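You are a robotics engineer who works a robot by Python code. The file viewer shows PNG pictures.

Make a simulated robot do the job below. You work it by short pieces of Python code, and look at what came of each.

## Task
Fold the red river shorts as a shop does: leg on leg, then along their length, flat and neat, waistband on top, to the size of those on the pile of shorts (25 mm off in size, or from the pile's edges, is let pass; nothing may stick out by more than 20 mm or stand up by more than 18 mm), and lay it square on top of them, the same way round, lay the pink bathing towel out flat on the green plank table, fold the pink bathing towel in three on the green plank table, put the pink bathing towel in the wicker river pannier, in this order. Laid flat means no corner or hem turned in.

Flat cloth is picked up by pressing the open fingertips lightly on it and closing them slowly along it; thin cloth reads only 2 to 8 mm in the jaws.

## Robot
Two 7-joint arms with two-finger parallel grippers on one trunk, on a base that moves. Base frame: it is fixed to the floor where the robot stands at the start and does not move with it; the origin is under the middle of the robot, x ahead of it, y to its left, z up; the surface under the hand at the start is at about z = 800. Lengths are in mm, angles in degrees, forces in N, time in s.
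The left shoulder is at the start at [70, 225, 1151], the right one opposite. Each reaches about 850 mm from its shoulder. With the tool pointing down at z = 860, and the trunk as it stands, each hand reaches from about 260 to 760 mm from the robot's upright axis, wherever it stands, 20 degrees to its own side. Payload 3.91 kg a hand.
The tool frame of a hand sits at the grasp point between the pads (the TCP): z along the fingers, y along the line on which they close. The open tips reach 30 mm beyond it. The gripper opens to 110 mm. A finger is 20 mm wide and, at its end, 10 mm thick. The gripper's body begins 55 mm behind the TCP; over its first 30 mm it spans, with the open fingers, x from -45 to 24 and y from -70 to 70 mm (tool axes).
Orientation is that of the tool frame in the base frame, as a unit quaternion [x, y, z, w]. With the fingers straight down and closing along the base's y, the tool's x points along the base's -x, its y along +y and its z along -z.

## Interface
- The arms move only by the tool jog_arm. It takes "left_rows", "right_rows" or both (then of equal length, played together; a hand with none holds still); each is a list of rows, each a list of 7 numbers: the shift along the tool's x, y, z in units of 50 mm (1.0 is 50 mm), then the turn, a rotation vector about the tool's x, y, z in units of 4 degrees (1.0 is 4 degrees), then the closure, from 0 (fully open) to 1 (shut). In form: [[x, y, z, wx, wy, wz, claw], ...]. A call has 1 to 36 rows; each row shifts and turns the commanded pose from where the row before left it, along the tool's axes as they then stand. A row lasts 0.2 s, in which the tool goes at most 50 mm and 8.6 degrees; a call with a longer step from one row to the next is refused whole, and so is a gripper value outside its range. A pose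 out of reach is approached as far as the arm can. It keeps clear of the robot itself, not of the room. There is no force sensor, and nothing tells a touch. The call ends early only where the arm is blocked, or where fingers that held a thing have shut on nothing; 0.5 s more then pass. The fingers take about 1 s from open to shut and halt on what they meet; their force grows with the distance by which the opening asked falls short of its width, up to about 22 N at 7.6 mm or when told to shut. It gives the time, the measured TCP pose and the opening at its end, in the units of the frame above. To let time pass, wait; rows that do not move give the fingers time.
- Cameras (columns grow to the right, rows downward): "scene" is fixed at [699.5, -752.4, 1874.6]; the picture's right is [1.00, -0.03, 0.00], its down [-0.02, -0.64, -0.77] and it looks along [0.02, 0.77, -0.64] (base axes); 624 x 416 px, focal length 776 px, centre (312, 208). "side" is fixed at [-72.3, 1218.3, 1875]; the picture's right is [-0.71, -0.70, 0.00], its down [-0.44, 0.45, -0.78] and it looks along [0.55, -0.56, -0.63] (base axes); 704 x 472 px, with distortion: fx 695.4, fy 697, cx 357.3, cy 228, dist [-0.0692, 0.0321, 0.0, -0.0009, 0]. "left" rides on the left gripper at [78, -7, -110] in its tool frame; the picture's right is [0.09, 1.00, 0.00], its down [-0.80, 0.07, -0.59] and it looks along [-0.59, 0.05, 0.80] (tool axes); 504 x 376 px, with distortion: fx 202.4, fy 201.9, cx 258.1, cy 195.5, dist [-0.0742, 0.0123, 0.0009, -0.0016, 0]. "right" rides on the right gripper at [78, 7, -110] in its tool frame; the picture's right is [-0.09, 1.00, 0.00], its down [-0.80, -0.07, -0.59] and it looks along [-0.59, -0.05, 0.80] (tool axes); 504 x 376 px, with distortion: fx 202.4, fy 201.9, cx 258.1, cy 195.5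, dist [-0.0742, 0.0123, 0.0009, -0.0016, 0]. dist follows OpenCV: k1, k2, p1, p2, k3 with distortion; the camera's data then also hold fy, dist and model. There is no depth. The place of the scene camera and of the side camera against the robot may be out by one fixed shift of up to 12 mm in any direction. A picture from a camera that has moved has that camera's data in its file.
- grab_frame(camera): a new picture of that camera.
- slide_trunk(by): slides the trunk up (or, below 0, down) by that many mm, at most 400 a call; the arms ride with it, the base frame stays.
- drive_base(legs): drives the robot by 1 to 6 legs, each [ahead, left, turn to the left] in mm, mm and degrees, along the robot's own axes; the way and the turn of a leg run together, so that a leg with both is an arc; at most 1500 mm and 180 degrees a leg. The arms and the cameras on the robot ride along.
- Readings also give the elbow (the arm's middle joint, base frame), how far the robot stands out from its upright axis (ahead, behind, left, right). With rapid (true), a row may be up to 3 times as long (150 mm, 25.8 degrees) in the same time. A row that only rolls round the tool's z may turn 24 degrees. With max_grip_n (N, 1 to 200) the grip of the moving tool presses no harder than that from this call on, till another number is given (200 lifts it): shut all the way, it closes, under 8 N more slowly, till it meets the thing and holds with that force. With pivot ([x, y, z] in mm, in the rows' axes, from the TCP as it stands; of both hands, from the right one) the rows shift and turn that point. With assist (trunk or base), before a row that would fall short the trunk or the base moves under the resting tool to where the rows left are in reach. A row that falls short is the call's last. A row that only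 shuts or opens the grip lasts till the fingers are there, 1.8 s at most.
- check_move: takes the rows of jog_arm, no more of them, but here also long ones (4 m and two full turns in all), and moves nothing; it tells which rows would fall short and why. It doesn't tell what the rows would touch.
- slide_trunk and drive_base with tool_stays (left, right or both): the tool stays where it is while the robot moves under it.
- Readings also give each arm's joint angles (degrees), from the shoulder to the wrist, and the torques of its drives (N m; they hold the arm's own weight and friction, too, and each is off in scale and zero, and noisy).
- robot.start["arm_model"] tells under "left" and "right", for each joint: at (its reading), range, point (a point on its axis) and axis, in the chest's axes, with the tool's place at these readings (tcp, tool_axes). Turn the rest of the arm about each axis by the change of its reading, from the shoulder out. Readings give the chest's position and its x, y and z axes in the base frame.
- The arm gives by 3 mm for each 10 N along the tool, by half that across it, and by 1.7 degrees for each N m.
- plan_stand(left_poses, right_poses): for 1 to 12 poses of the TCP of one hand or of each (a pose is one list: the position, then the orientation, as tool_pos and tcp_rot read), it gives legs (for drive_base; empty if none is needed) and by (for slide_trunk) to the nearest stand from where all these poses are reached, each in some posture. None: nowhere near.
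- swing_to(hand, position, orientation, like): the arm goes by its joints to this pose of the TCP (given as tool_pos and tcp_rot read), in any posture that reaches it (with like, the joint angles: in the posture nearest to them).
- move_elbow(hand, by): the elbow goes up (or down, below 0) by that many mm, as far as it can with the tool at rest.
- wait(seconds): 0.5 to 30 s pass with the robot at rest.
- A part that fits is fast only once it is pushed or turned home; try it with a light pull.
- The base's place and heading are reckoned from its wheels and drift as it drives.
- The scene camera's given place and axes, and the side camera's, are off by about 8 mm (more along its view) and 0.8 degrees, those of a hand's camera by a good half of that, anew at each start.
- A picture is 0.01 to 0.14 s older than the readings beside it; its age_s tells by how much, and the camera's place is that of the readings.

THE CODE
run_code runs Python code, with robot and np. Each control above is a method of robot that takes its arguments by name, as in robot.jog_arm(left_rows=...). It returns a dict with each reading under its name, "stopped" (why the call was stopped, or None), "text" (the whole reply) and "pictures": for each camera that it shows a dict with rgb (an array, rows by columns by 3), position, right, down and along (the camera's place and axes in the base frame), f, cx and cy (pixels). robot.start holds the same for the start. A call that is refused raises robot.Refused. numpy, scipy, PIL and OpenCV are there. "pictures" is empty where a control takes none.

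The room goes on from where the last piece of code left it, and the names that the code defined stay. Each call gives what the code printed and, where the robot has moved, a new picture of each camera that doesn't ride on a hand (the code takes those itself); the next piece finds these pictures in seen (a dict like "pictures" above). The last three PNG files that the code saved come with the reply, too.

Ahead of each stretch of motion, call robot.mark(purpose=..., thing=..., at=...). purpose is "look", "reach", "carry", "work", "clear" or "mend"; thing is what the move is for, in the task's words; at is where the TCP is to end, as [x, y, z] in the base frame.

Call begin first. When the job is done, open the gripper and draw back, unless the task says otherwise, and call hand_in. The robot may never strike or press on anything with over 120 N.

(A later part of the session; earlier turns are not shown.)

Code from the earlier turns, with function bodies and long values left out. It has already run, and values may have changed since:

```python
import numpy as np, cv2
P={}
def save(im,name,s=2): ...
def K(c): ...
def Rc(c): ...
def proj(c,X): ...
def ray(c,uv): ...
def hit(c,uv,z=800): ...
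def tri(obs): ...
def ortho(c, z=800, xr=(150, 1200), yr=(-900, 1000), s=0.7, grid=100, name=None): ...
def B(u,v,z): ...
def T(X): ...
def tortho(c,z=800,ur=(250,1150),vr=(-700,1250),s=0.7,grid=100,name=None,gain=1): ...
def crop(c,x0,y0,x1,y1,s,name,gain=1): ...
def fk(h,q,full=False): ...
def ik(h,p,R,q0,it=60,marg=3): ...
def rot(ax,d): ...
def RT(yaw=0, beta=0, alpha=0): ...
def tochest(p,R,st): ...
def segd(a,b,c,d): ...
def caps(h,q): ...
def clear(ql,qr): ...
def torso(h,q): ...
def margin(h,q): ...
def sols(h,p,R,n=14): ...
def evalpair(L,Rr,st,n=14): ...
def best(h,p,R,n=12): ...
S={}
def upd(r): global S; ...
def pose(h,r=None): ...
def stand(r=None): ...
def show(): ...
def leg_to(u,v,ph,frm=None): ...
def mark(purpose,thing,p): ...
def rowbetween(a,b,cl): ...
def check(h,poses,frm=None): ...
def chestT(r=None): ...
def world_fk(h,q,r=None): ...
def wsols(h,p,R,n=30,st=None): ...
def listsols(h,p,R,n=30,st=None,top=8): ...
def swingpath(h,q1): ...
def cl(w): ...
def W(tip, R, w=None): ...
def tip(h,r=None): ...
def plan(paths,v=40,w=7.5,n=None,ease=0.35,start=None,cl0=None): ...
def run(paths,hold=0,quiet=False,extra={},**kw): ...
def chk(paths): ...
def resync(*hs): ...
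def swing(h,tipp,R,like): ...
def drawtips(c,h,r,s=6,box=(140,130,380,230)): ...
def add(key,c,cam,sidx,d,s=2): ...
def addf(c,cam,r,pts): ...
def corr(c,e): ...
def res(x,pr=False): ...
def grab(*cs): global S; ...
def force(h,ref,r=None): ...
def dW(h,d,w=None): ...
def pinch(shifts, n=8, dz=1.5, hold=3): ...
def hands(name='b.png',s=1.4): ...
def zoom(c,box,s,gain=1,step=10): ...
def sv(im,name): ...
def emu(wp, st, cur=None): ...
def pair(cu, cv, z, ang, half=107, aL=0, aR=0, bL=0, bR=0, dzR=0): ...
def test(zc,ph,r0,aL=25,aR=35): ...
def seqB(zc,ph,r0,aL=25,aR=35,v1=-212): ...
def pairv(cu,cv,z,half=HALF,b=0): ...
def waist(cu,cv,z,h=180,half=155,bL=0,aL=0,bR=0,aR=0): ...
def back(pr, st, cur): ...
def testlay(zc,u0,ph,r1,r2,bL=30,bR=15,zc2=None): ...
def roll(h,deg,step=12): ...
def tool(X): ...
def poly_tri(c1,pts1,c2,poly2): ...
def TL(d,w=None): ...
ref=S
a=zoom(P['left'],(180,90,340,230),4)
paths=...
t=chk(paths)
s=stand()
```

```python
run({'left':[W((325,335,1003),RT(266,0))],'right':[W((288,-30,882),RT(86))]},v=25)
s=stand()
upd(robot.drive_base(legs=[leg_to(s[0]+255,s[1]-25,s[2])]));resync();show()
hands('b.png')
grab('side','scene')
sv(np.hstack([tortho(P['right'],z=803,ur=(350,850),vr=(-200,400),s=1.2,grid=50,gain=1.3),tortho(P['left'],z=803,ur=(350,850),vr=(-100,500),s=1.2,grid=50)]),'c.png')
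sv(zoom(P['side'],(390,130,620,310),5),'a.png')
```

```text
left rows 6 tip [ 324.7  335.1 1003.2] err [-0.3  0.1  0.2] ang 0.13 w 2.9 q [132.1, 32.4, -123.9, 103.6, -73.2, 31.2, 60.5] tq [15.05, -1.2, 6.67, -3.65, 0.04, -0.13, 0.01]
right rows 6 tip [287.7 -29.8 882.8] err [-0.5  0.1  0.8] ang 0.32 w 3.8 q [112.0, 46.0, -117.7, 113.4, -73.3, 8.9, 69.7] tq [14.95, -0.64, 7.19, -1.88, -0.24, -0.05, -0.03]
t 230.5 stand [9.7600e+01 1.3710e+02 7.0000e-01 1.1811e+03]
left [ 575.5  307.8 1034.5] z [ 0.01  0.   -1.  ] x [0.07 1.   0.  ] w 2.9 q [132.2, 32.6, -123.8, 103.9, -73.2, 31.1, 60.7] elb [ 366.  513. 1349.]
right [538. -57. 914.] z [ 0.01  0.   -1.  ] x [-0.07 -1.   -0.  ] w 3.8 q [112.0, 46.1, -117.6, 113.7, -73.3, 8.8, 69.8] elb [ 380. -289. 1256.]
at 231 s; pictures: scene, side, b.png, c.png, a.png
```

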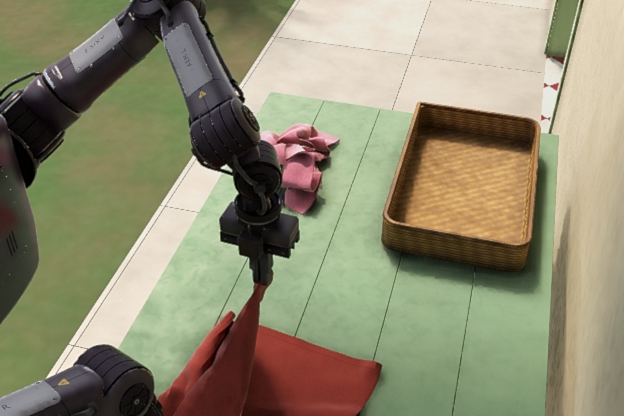

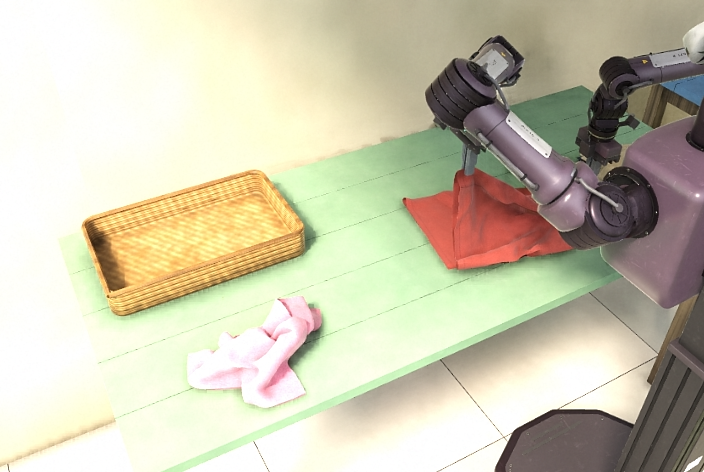

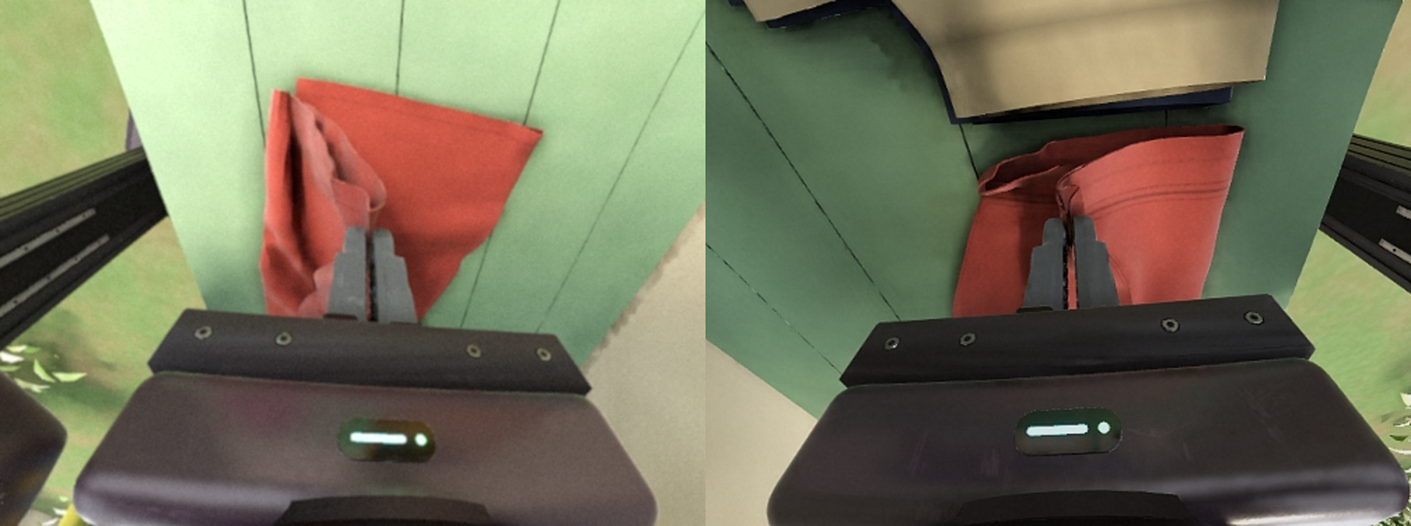

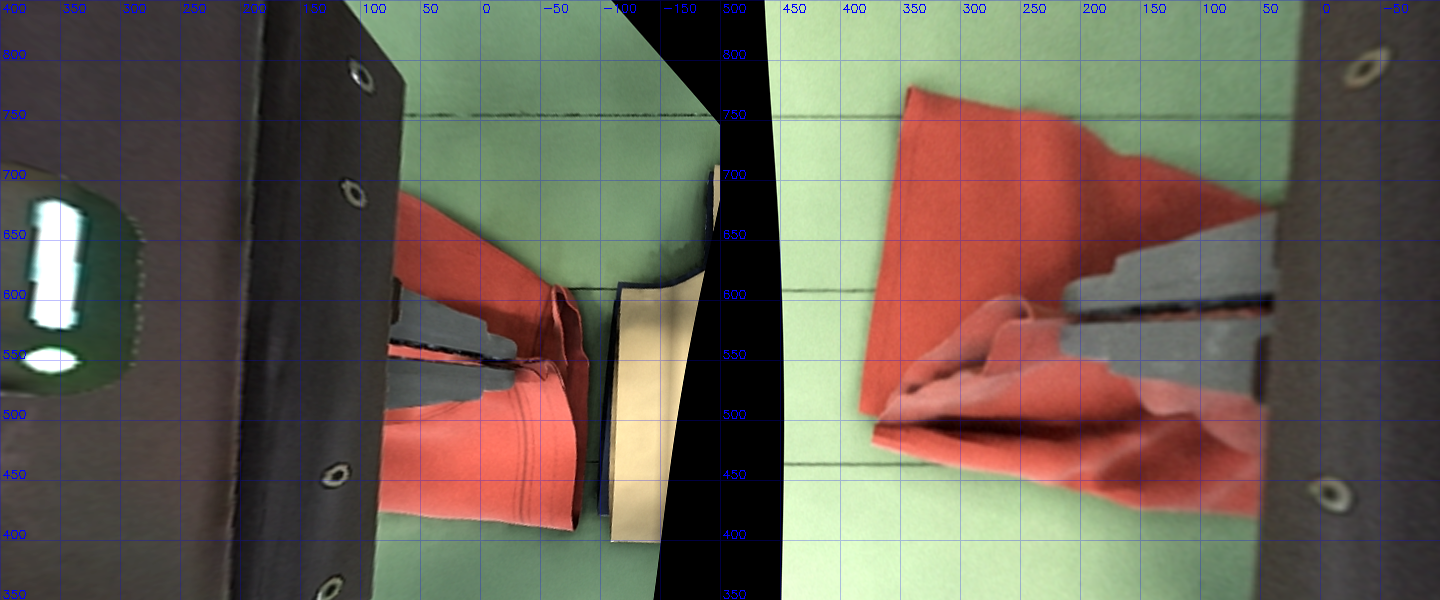

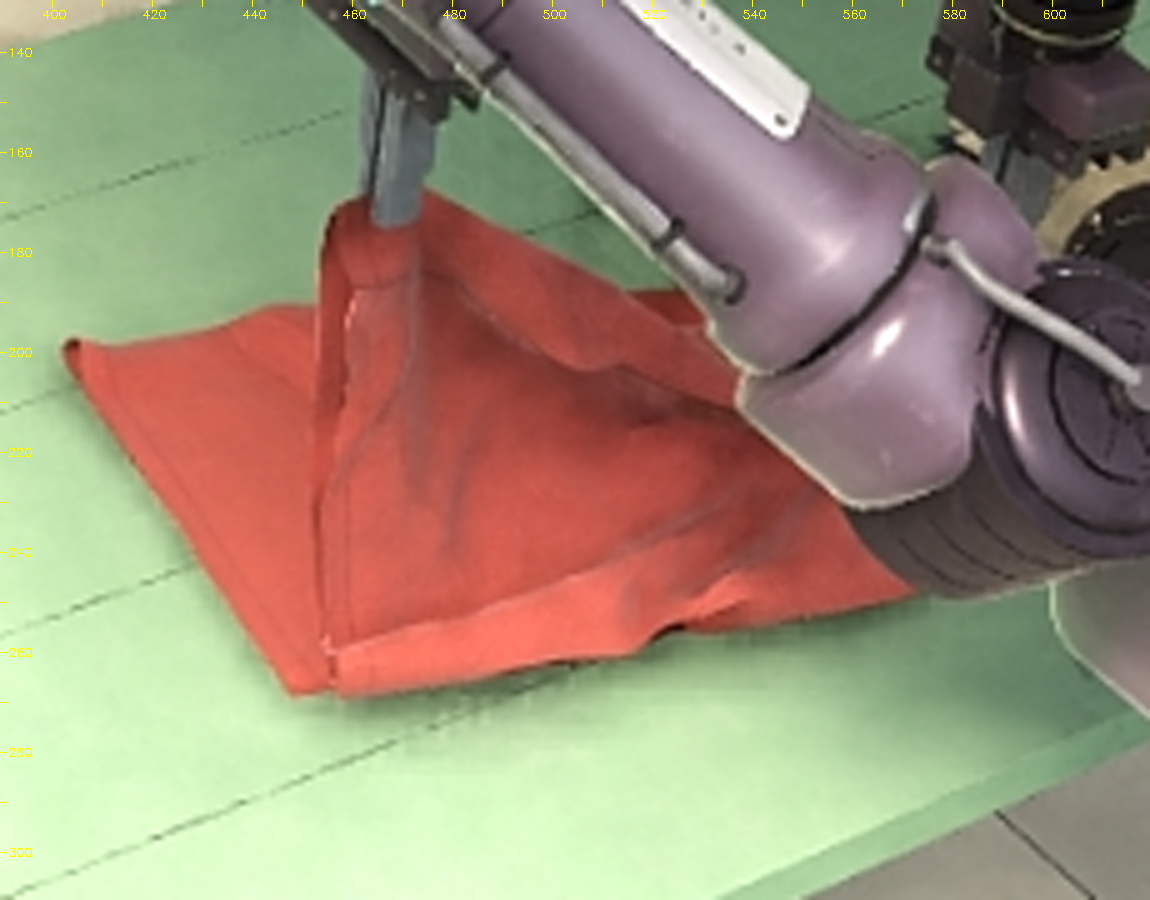

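```python
import inspect
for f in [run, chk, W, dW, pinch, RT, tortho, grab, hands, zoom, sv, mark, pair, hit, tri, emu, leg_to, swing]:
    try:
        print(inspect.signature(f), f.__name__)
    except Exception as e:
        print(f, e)
print(stand(), tip('left'), tip('right'))
grab('scene','side','left','right')
tortho(P['scene'],805,(300,900),(-480,560),1.2,50,'a.png',1.0)
hands('b.png')
```

```text
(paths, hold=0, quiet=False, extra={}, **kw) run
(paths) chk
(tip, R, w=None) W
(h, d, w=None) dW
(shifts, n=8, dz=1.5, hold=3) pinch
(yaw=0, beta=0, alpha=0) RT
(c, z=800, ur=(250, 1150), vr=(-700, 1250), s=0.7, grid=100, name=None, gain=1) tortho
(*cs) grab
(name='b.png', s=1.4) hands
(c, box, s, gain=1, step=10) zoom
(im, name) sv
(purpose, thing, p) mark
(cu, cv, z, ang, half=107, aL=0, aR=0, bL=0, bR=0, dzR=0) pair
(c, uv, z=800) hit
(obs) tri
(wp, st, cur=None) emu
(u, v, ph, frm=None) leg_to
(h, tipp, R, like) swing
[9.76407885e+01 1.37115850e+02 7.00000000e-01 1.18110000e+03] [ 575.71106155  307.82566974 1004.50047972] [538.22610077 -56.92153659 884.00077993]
at 232 s; pictures: a.png, b.png
```

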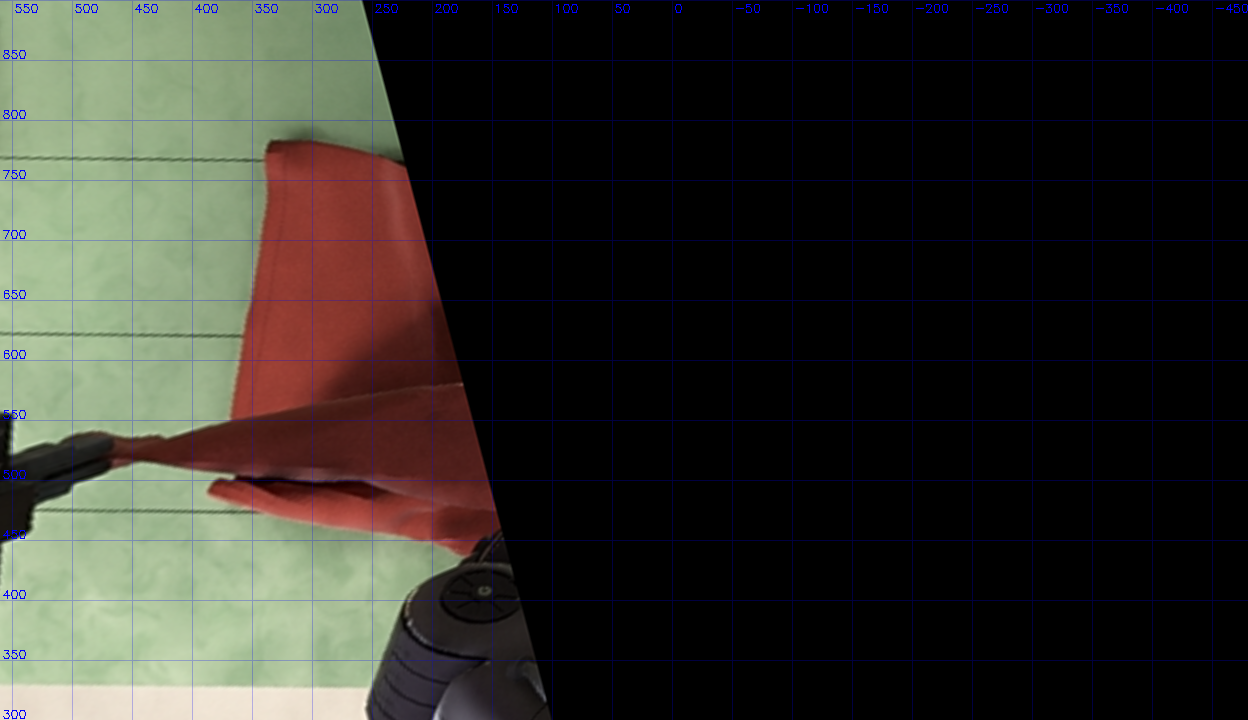

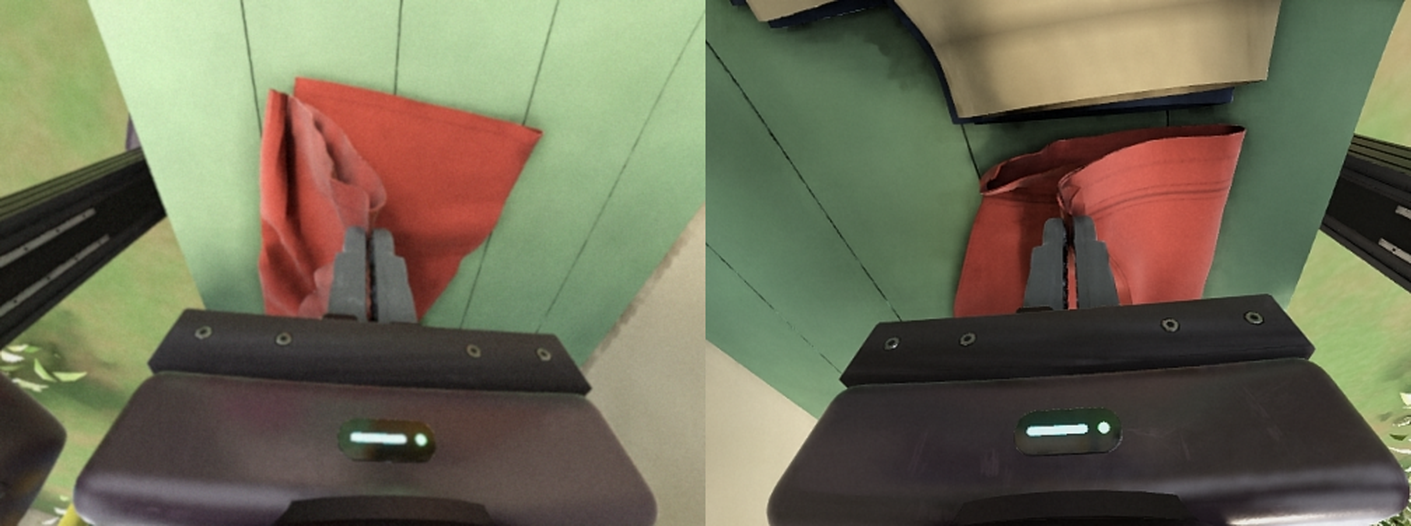

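```python
from PIL import Image
print(P['side']['rgb'].shape)
sv(Image.fromarray(P['side']['rgb']).resize((1408,944),Image.BICUBIC),'a.png')
sv(Image.fromarray(P['scene']['rgb']).resize((1248,832),Image.BICUBIC),'b.png')
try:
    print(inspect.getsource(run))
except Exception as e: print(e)
pl={'left':[W((650,312,940),RT(266)),W((705,317,870),RT(264,8)),W((722,318,830),RT(264,12))],
    'right':[W((565,-60,865),RT(86)),W((588,-63,840),RT(86)),W((597,-65,820),RT(86))]}
print(chk(pl))
```

```text
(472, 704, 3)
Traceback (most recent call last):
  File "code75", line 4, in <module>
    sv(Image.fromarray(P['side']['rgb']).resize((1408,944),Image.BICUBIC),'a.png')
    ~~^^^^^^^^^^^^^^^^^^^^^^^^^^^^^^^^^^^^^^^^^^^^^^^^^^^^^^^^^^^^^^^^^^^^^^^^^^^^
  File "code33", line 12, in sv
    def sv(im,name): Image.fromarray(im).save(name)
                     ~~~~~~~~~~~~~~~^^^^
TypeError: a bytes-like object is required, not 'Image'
at 232 s; pictures: none, as the robot has not moved
```

```python
import cv2
def big(c,name,s=2):
    sv(cv2.resize(P[c]['rgb'],None,fx=s,fy=s,interpolation=cv2.INTER_CUBIC),name)
big('side','a.png'); big('scene','b.png')
pl={'left':[W((650,312,940),RT(266)),W((705,317,870),RT(264,8)),W((722,318,830),RT(264,12))],
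    'right':[W((565,-60,865),RT(86)),W((588,-63,840),RT(86)),W((597,-65,820),RT(86))]}
print(chk(pl))
```

```text
every row is in reach
every row is in reach
at 232 s; pictures: scene, side, a.png, b.png
```

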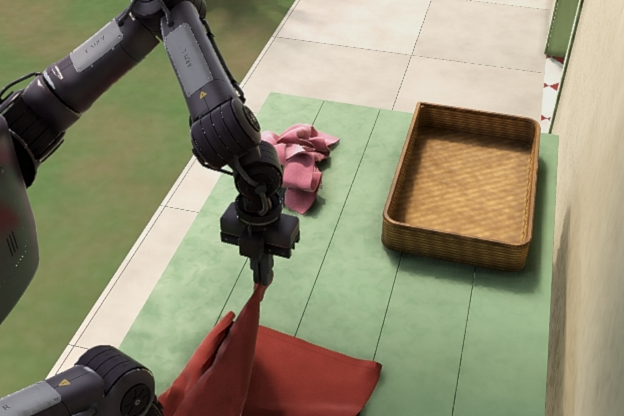

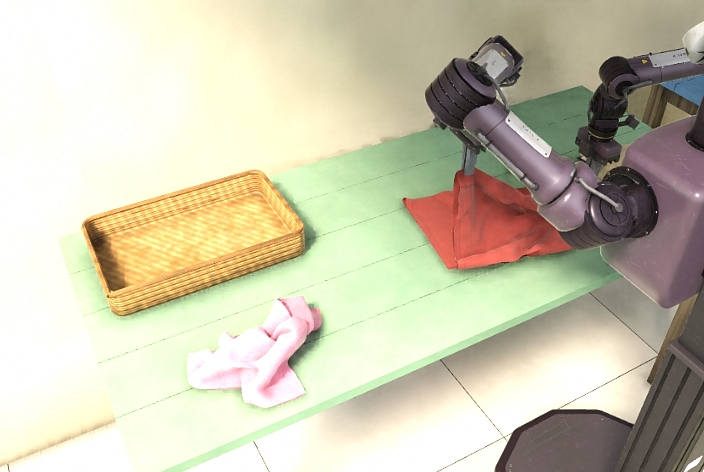

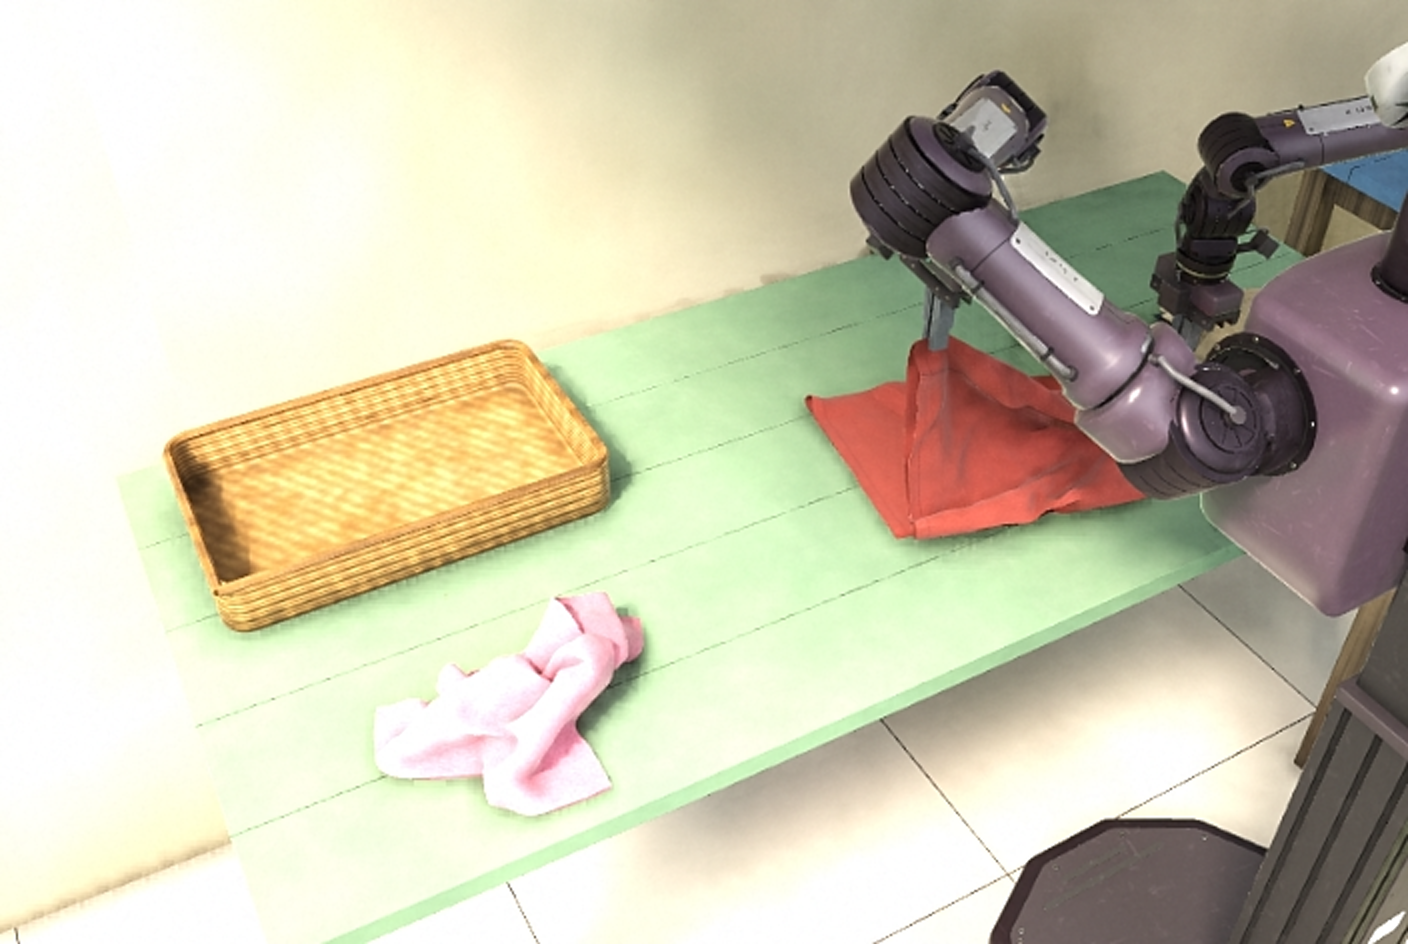

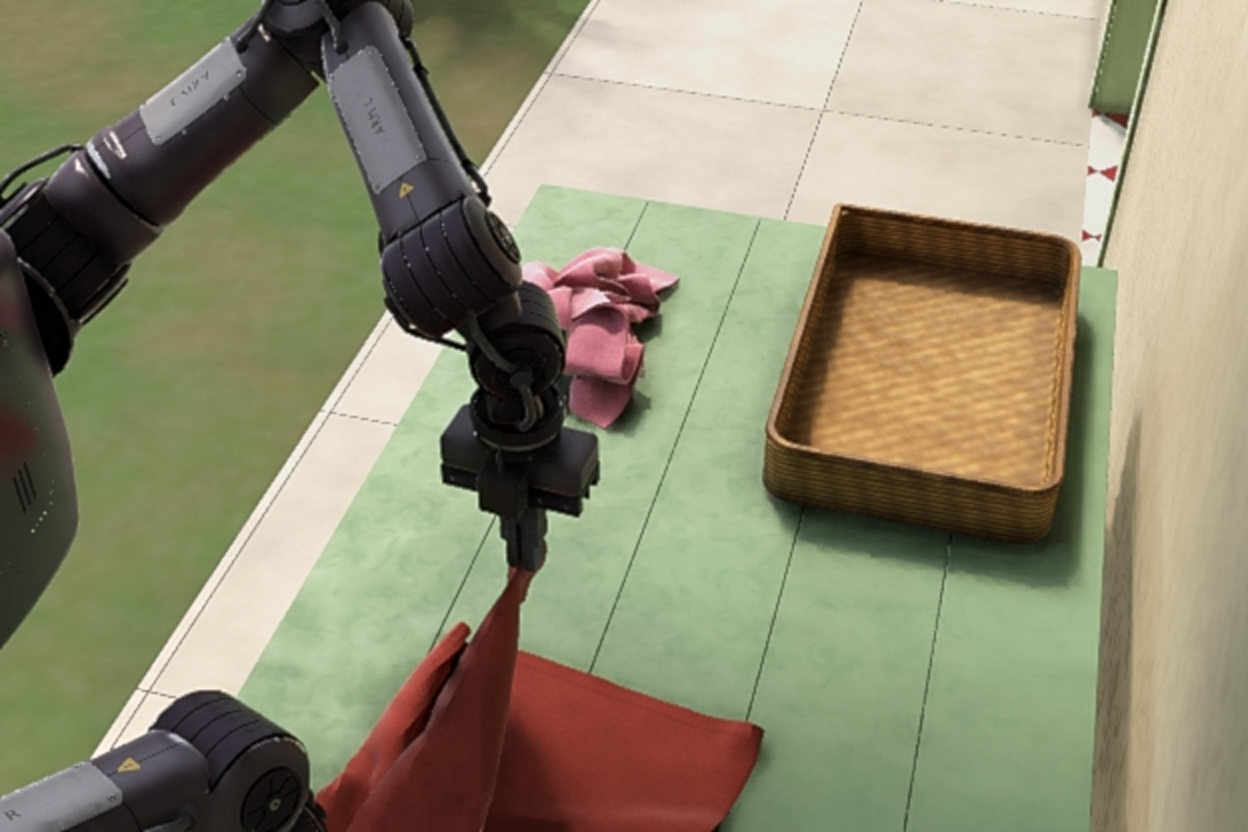

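```python
mark('work','red river shorts',(722,318,850))
run(pl,v=28,w=4)
grab('scene','side','left','right')
hands('b.png')
o1=tortho(P['left'],805,(380,830),(-150,480),1.2,50)
o2=tortho(P['right'],805,(380,830),(-200,250),1.2,50)
sv(np.hstack([o1,o2]),'a.png')
```

```text
left rows 11 tip [723.7 317.5 828.8] err [ 1.7 -0.6 -1.2] ang 0.18 w 2.9 q [102.9, 23.3, -126.1, 74.7, -55.3, 9.5, 47.5] tq [20.86, 0.51, 6.65, -2.07, 0.36, -0.31, 0.07]
right rows 11 tip [599.1 -64.8 820.4] err [2.1 0.1 0.4] ang 0.13 w 4.0 q [102.9, 38.9, -120.5, 96.1, -66.6, 7.4, 60.6] tq [16.04, -0.26, 6.82, -1.78, -0.04, -0.12, -0.08]
at 234 s; pictures: scene, side, b.png, a.png
```

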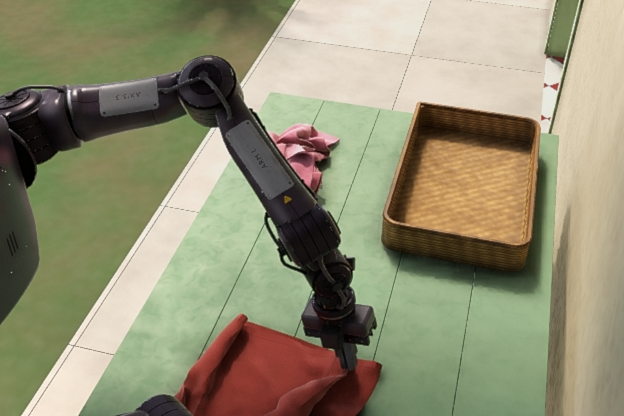

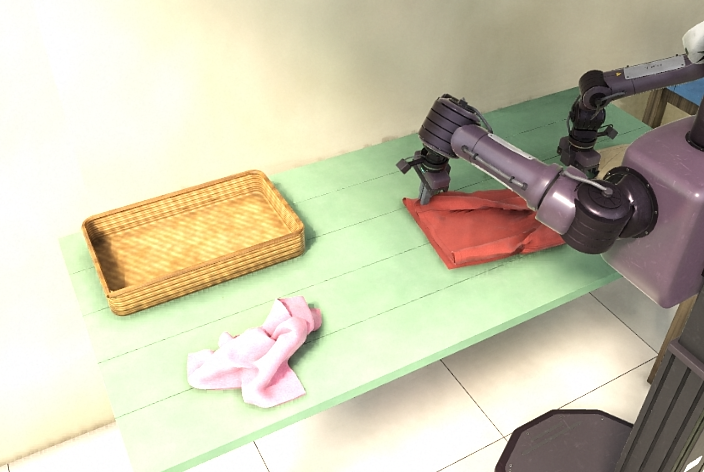

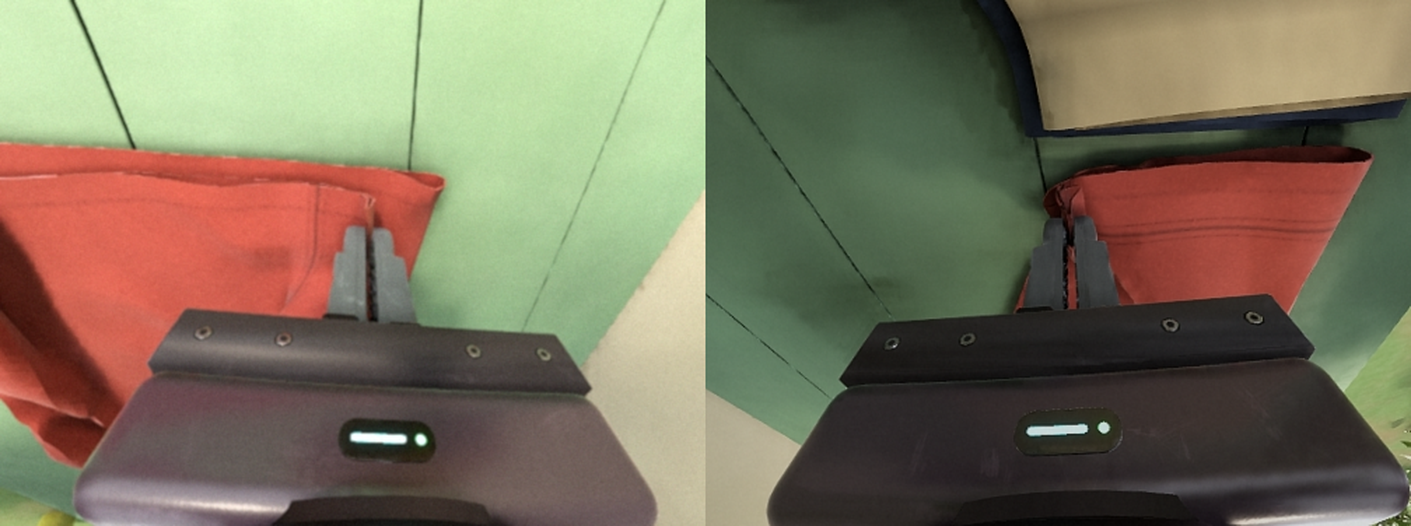

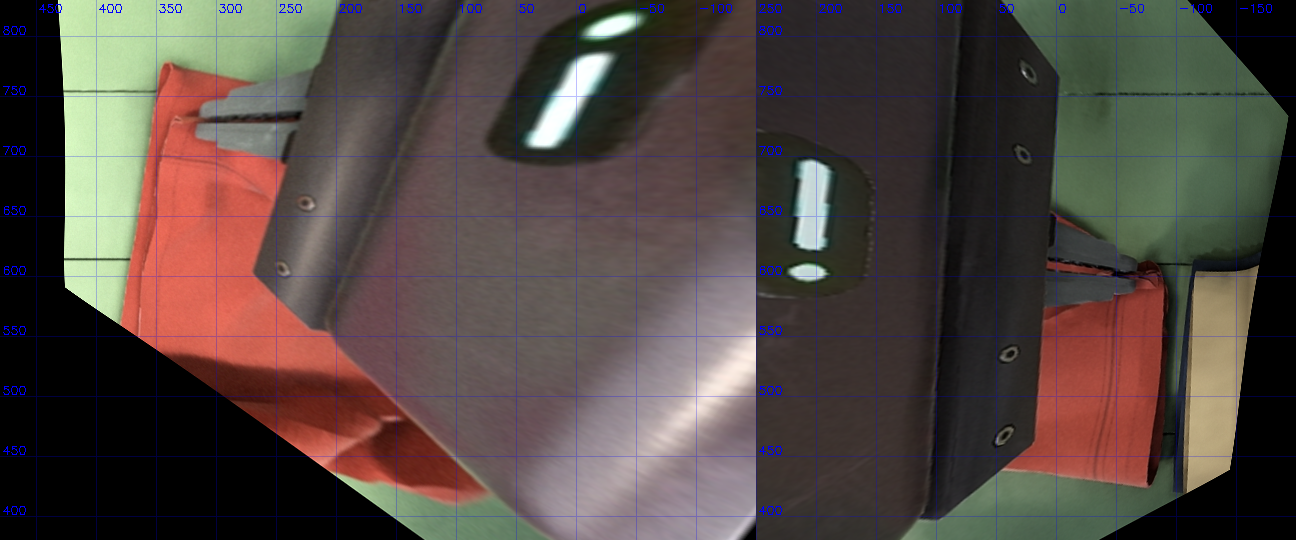

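```python
def cz(c,box,s,gain=1):
    x0,y0,x1,y1=box
    im=cv2.resize(P[c]['rgb'][y0:y1,x0:x1],None,fx=s,fy=s,interpolation=cv2.INTER_CUBIC)
    return np.clip(im*float(gain),0,255).astype(np.uint8)
sv(cz('side',(390,160,600,290),6),'a.png')
sv(cz('scene',(160,290,400,416),5,1.4),'b.png')
```

```text
at 234 s; pictures: a.png, b.png
```

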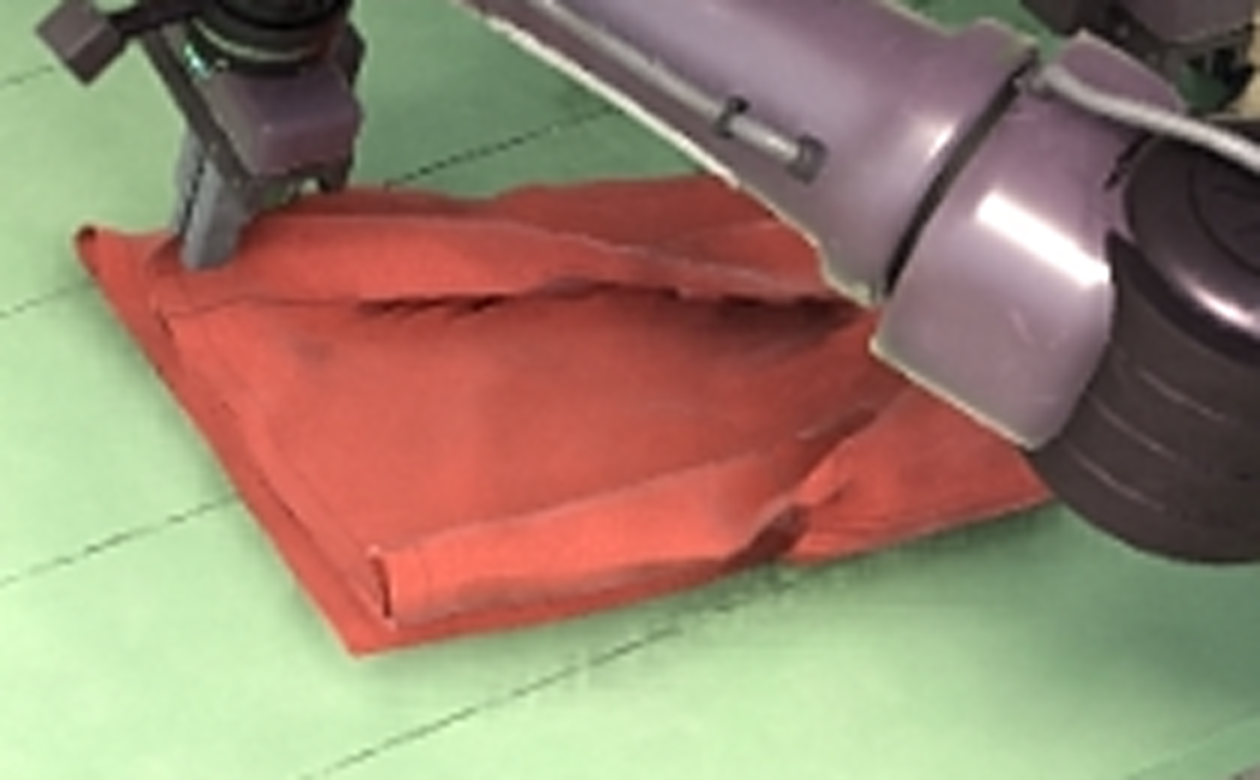

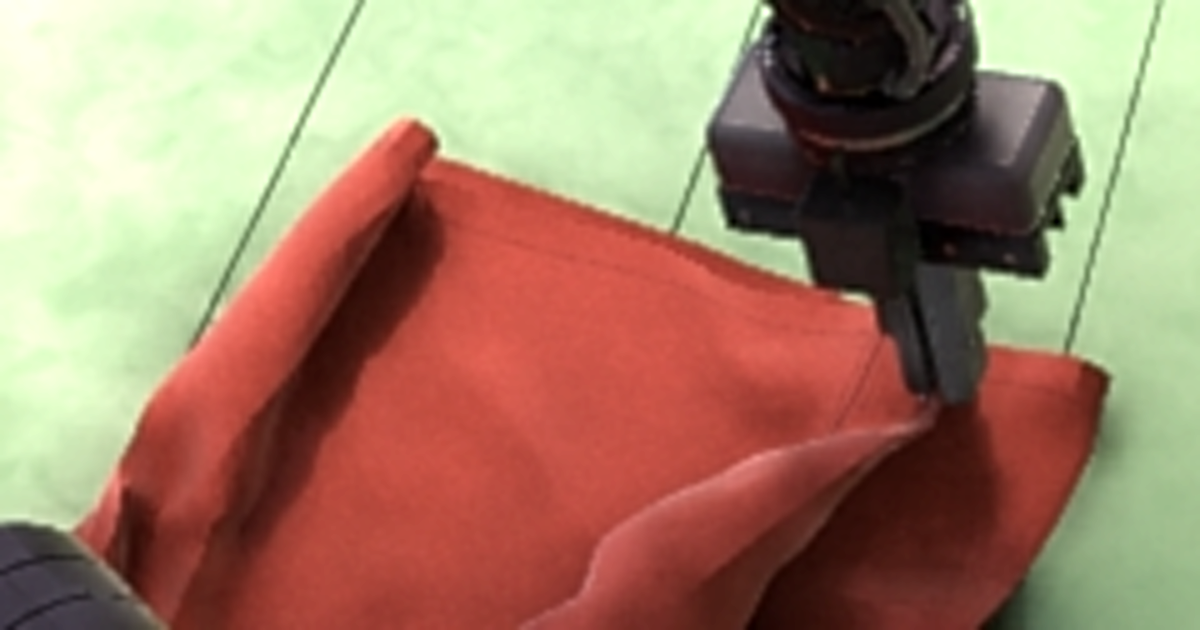

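```python
mark('mend','red river shorts',(697,322,880))
pl={'left':[W((724,318,824),RT(264,10),36),W((716,320,845),RT(264,4),40),W((700,322,852),RT(264,0),40)]}
print(chk(pl))
run({'left':pl['left'][:1]},n=3,hold=1)
run({'left':pl['left'][1:]},v=15,w=4)
grab('scene','side','left','right')
sv(np.vstack([cz('side',(390,160,590,290),5),cz('scene',(190,290,390,416),5,1.4)]),'a.png')
o1=tortho(P['left'],807,(480,830),(200,420),2.5,20)
sv(np.hstack([o1,cv2.resize(P['left']['rgb'],(1173,875))[:,200:1000]]),'b.png')
```

```text
every row is in reach
every row is in reach
left rows 4 tip [725.6 318.  822.7] err [ 1.5 -0.1 -1.3] ang 0.18 w 35.8 q [101.8, 21.6, -126.4, 71.2, -56.1, 12.2, 46.1] tq [20.33, 0.37, 6.08, -2.0, 0.31, -0.27, 0.0]
left rows 5 tip [702.6 321.8 851. ] err [ 2.6 -0.2 -1. ] ang 0.17 w 39.8 q [104.0, 18.5, -126.6, 65.4, -65.4, 25.0, 41.4] tq [20.68, -0.24, 5.37, -3.02, -0.09, 0.06, -0.03]
at 237 s; pictures: scene, side, a.png, b.png
```

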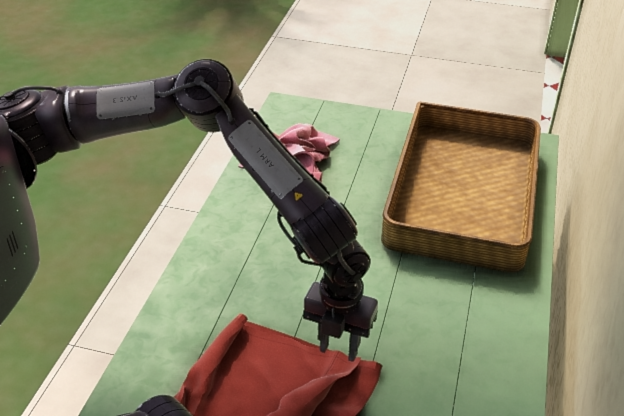

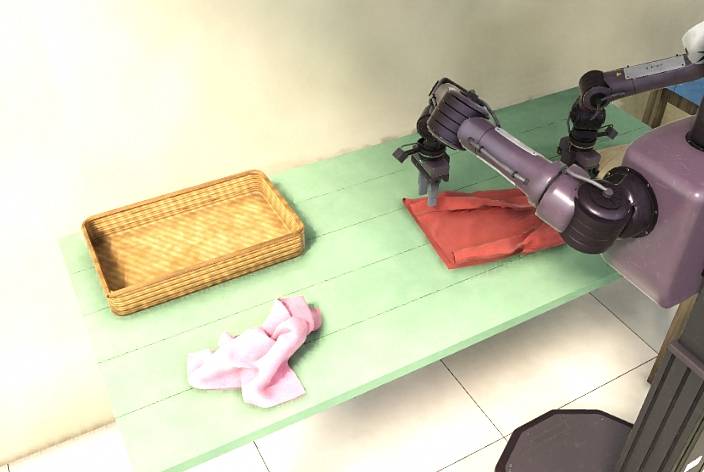

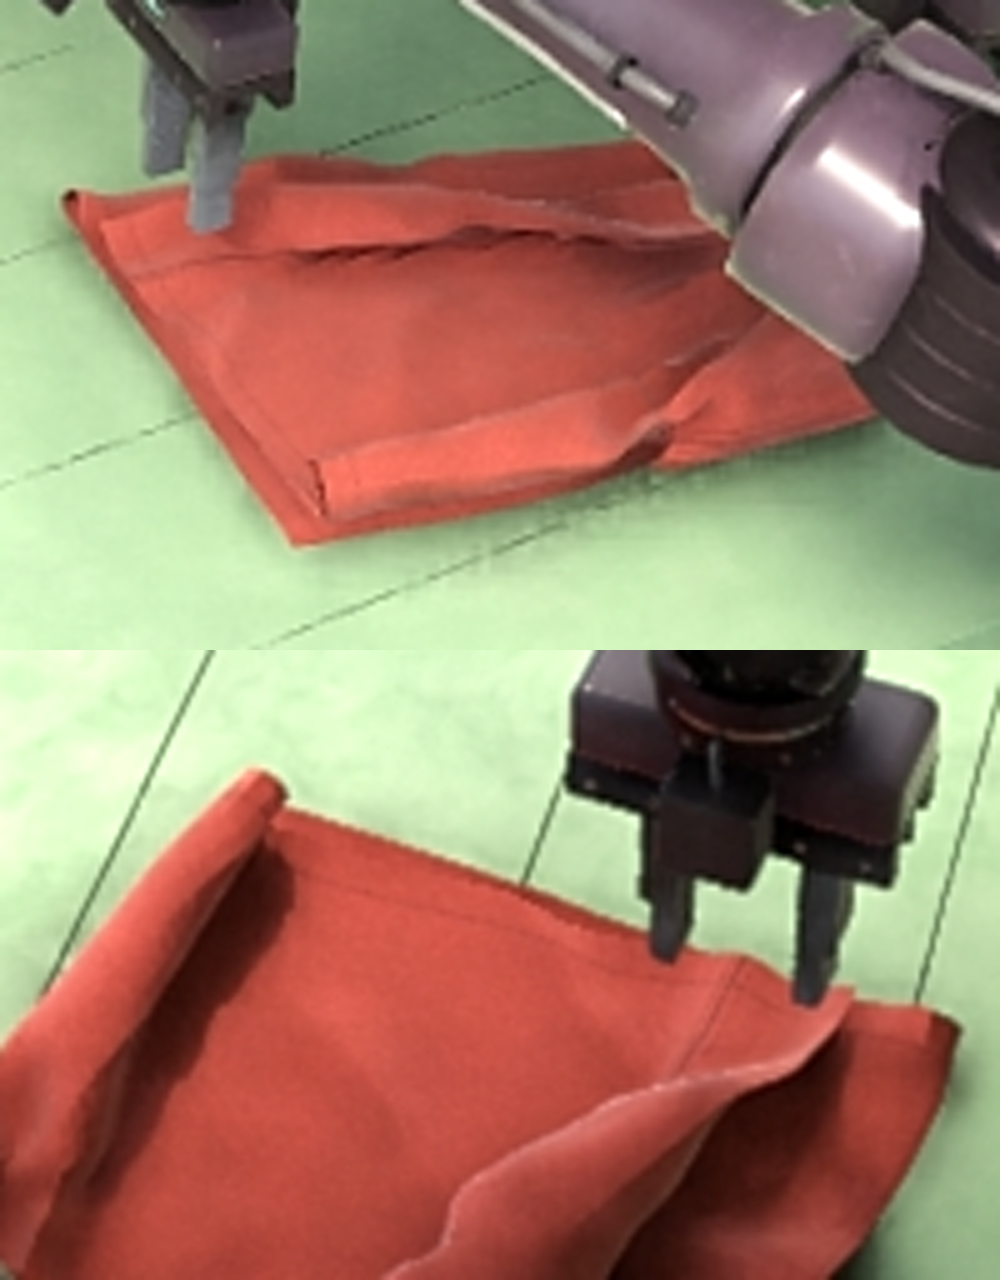

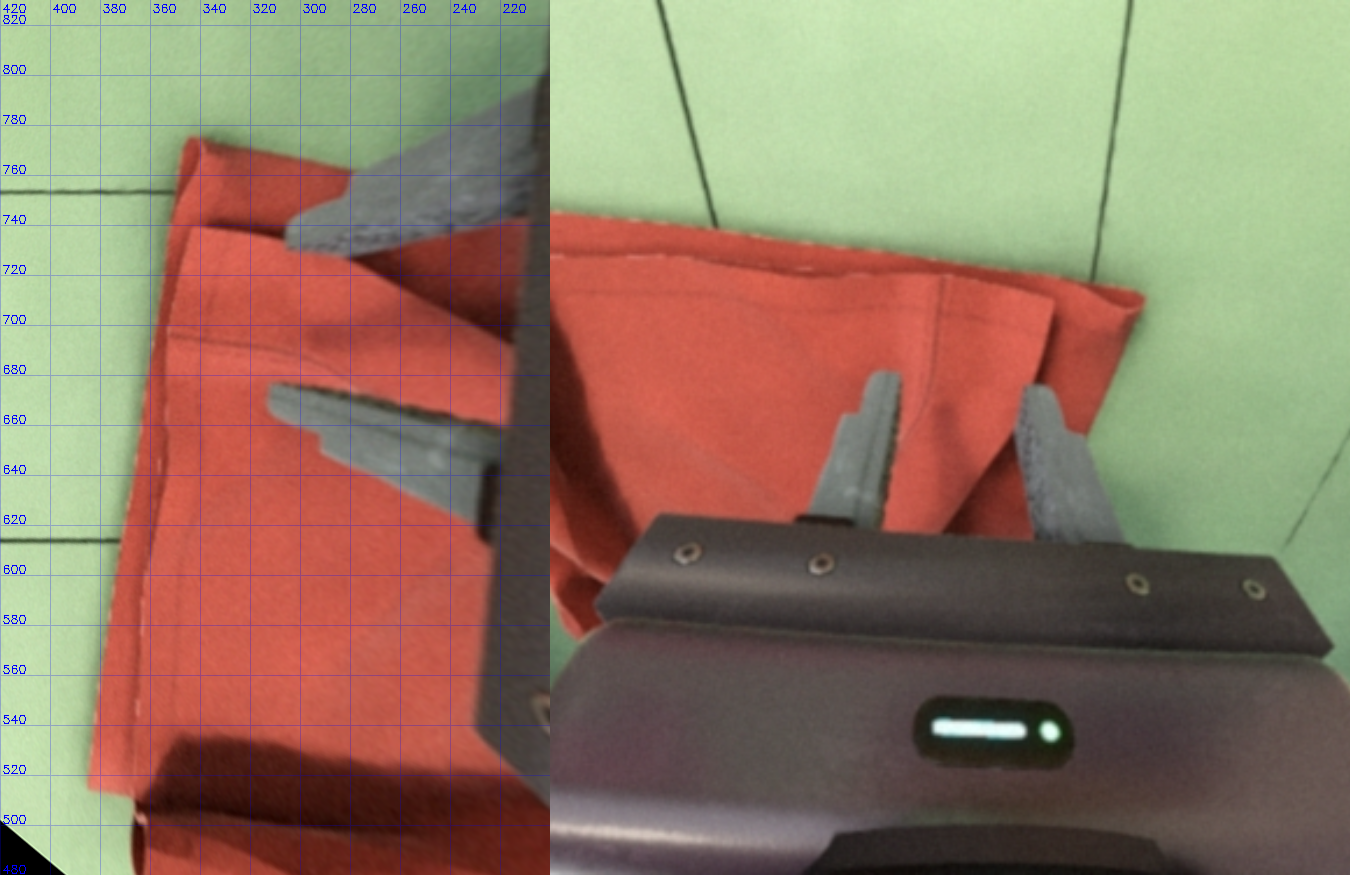

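```python
mark('mend','red river shorts',(692,333,833))
ref=dict(S)
run({'left':[W((692,332,822),RT(262),34),W((691,333,803.0),RT(262),34)]},v=12,hold=1)
print(force('left',ref))
pinch({'left':(0,0,0)},n=6,dz=1.0)
run({'left':[W((700,333,835),RT(262,3))]},v=12)
grab('scene','side','left','right')
sv(np.vstack([cz('side',(390,160,590,290),5),cz('scene',(190,290,390,416),5,1.4)]),'a.png')
hands('b.png')
```

```text
left rows 8 tip [693.2 332.7 805.2] err [ 2.2 -0.4  2.2] ang 0.12 w 34.2 q [97.6, 20.8, -124.0, 64.9, -64.0, 19.2, 37.8] tq [17.53, -0.66, 4.78, -1.62, 0.26, -0.31, 0.01]
[-0.1  1.3  6.1]
left tip [693.3 332.1 805.2] err [ 2.4 -0.9  1.2] w 2.4
left rows 5 tip [701.9 332.7 833.7] err [ 2.2 -0.3 -1.3] ang 0.42 w 2.2 q [100.8, 22.9, -122.4, 68.4, -64.9, 17.3, 38.6] tq [20.74, 0.29, 6.12, -1.9, 0.11, -0.13, 0.0]
at 244 s; pictures: scene, side, a.png, b.png
```

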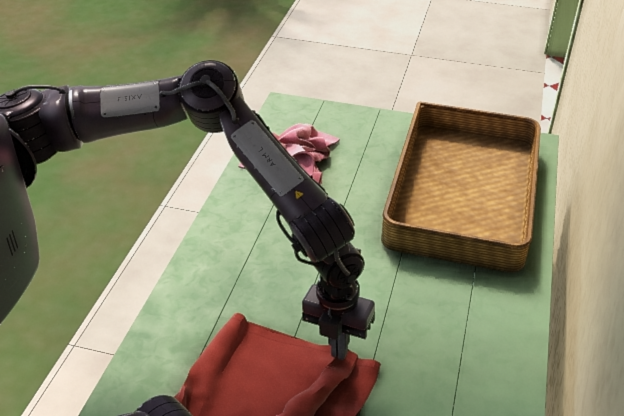

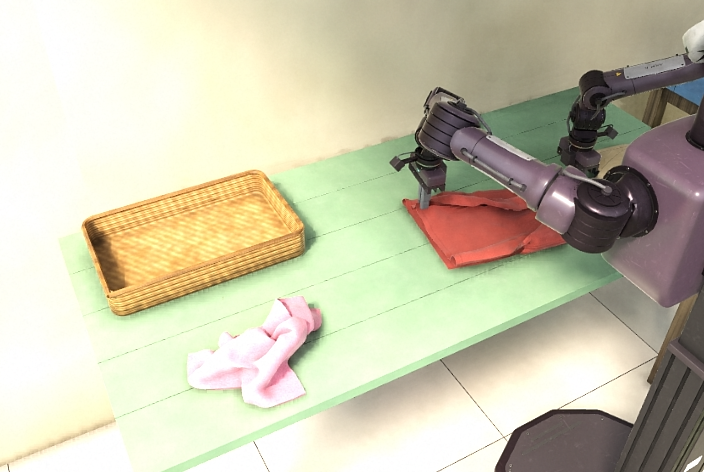

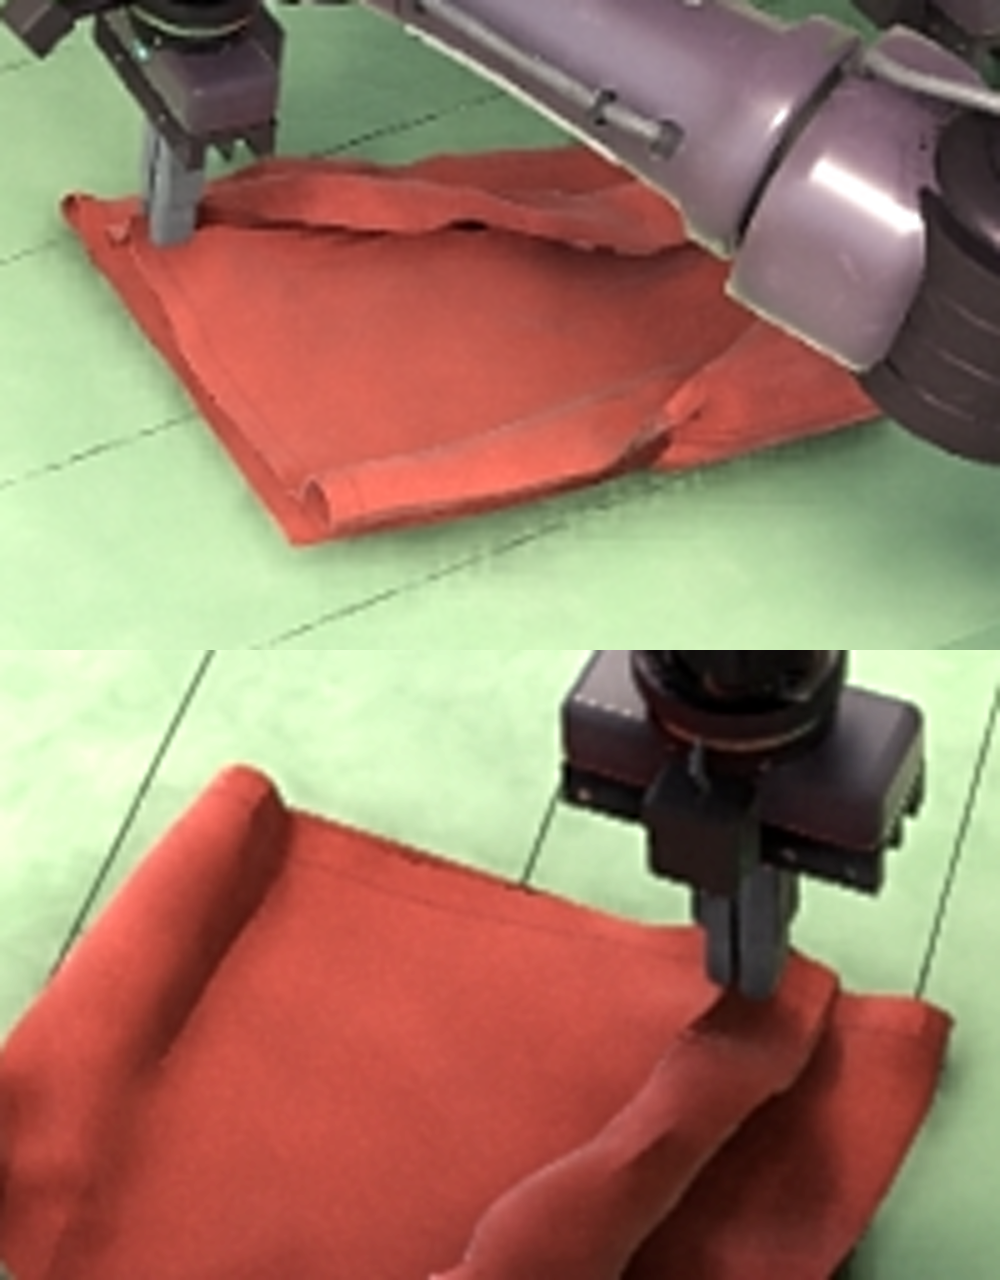

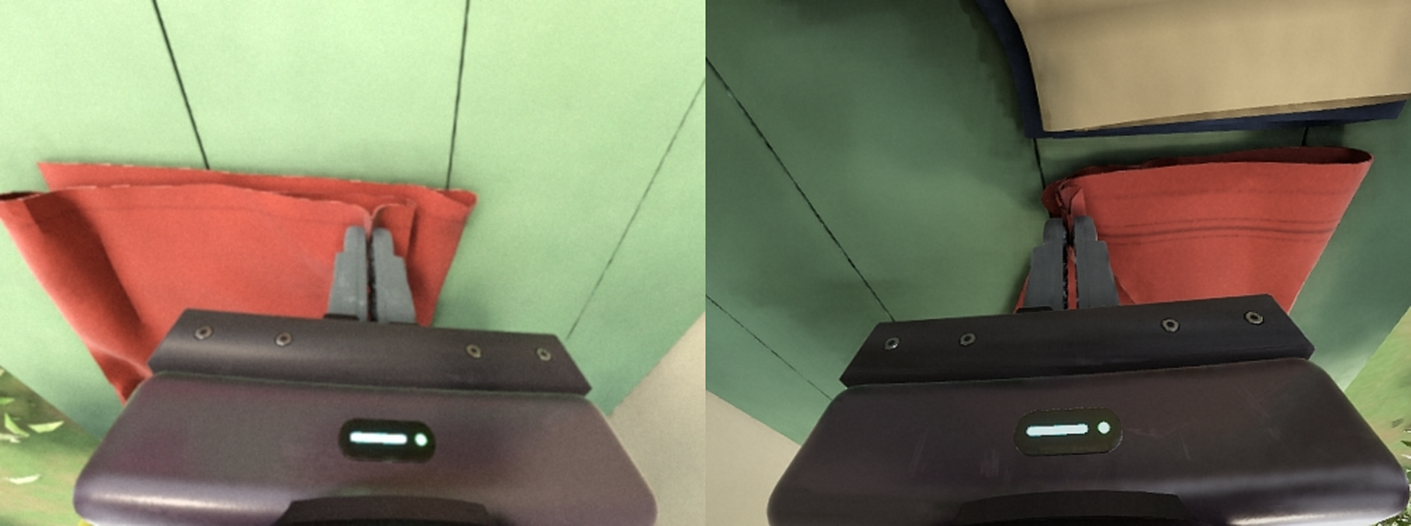

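```python
mark('mend','red river shorts',(750,325,905))
pl={'left':[W((718,331,865),RT(260,8)),W((748,326,878),RT(256,14))],
    'right':[W((596,-63,845),RT(84)),W((594,-62,858),RT(82))]}
print(chk(pl))
run(pl,v=14,w=3)
grab('scene','side','left','right')
sv(np.vstack([cz('side',(390,150,590,280),5),cz('scene',(190,290,390,416),5,1.4)]),'a.png')
hands('b.png')
```

```text
every row is in reach
every row is in reach
left rows 7 tip [749.5 325.6 877.1] err [ 1.7 -0.6 -0.9] ang 0.42 w 2.2 q [104.8, 23.9, -121.3, 70.5, -60.8, 10.4, 34.9] tq [21.16, 0.16, 6.68, -2.47, 0.4, -0.34, 0.0]
right rows 7 tip [596.4 -62.1 857.4] err [ 2.5 -0.3 -0.6] ang 0.33 w 3.8 q [106.1, 40.4, -117.6, 98.5, -71.1, 9.5, 65.4] tq [17.14, 0.44, 8.12, -1.52, -0.27, -0.18, -0.01]
at 246 s; pictures: scene, side, a.png, b.png
```

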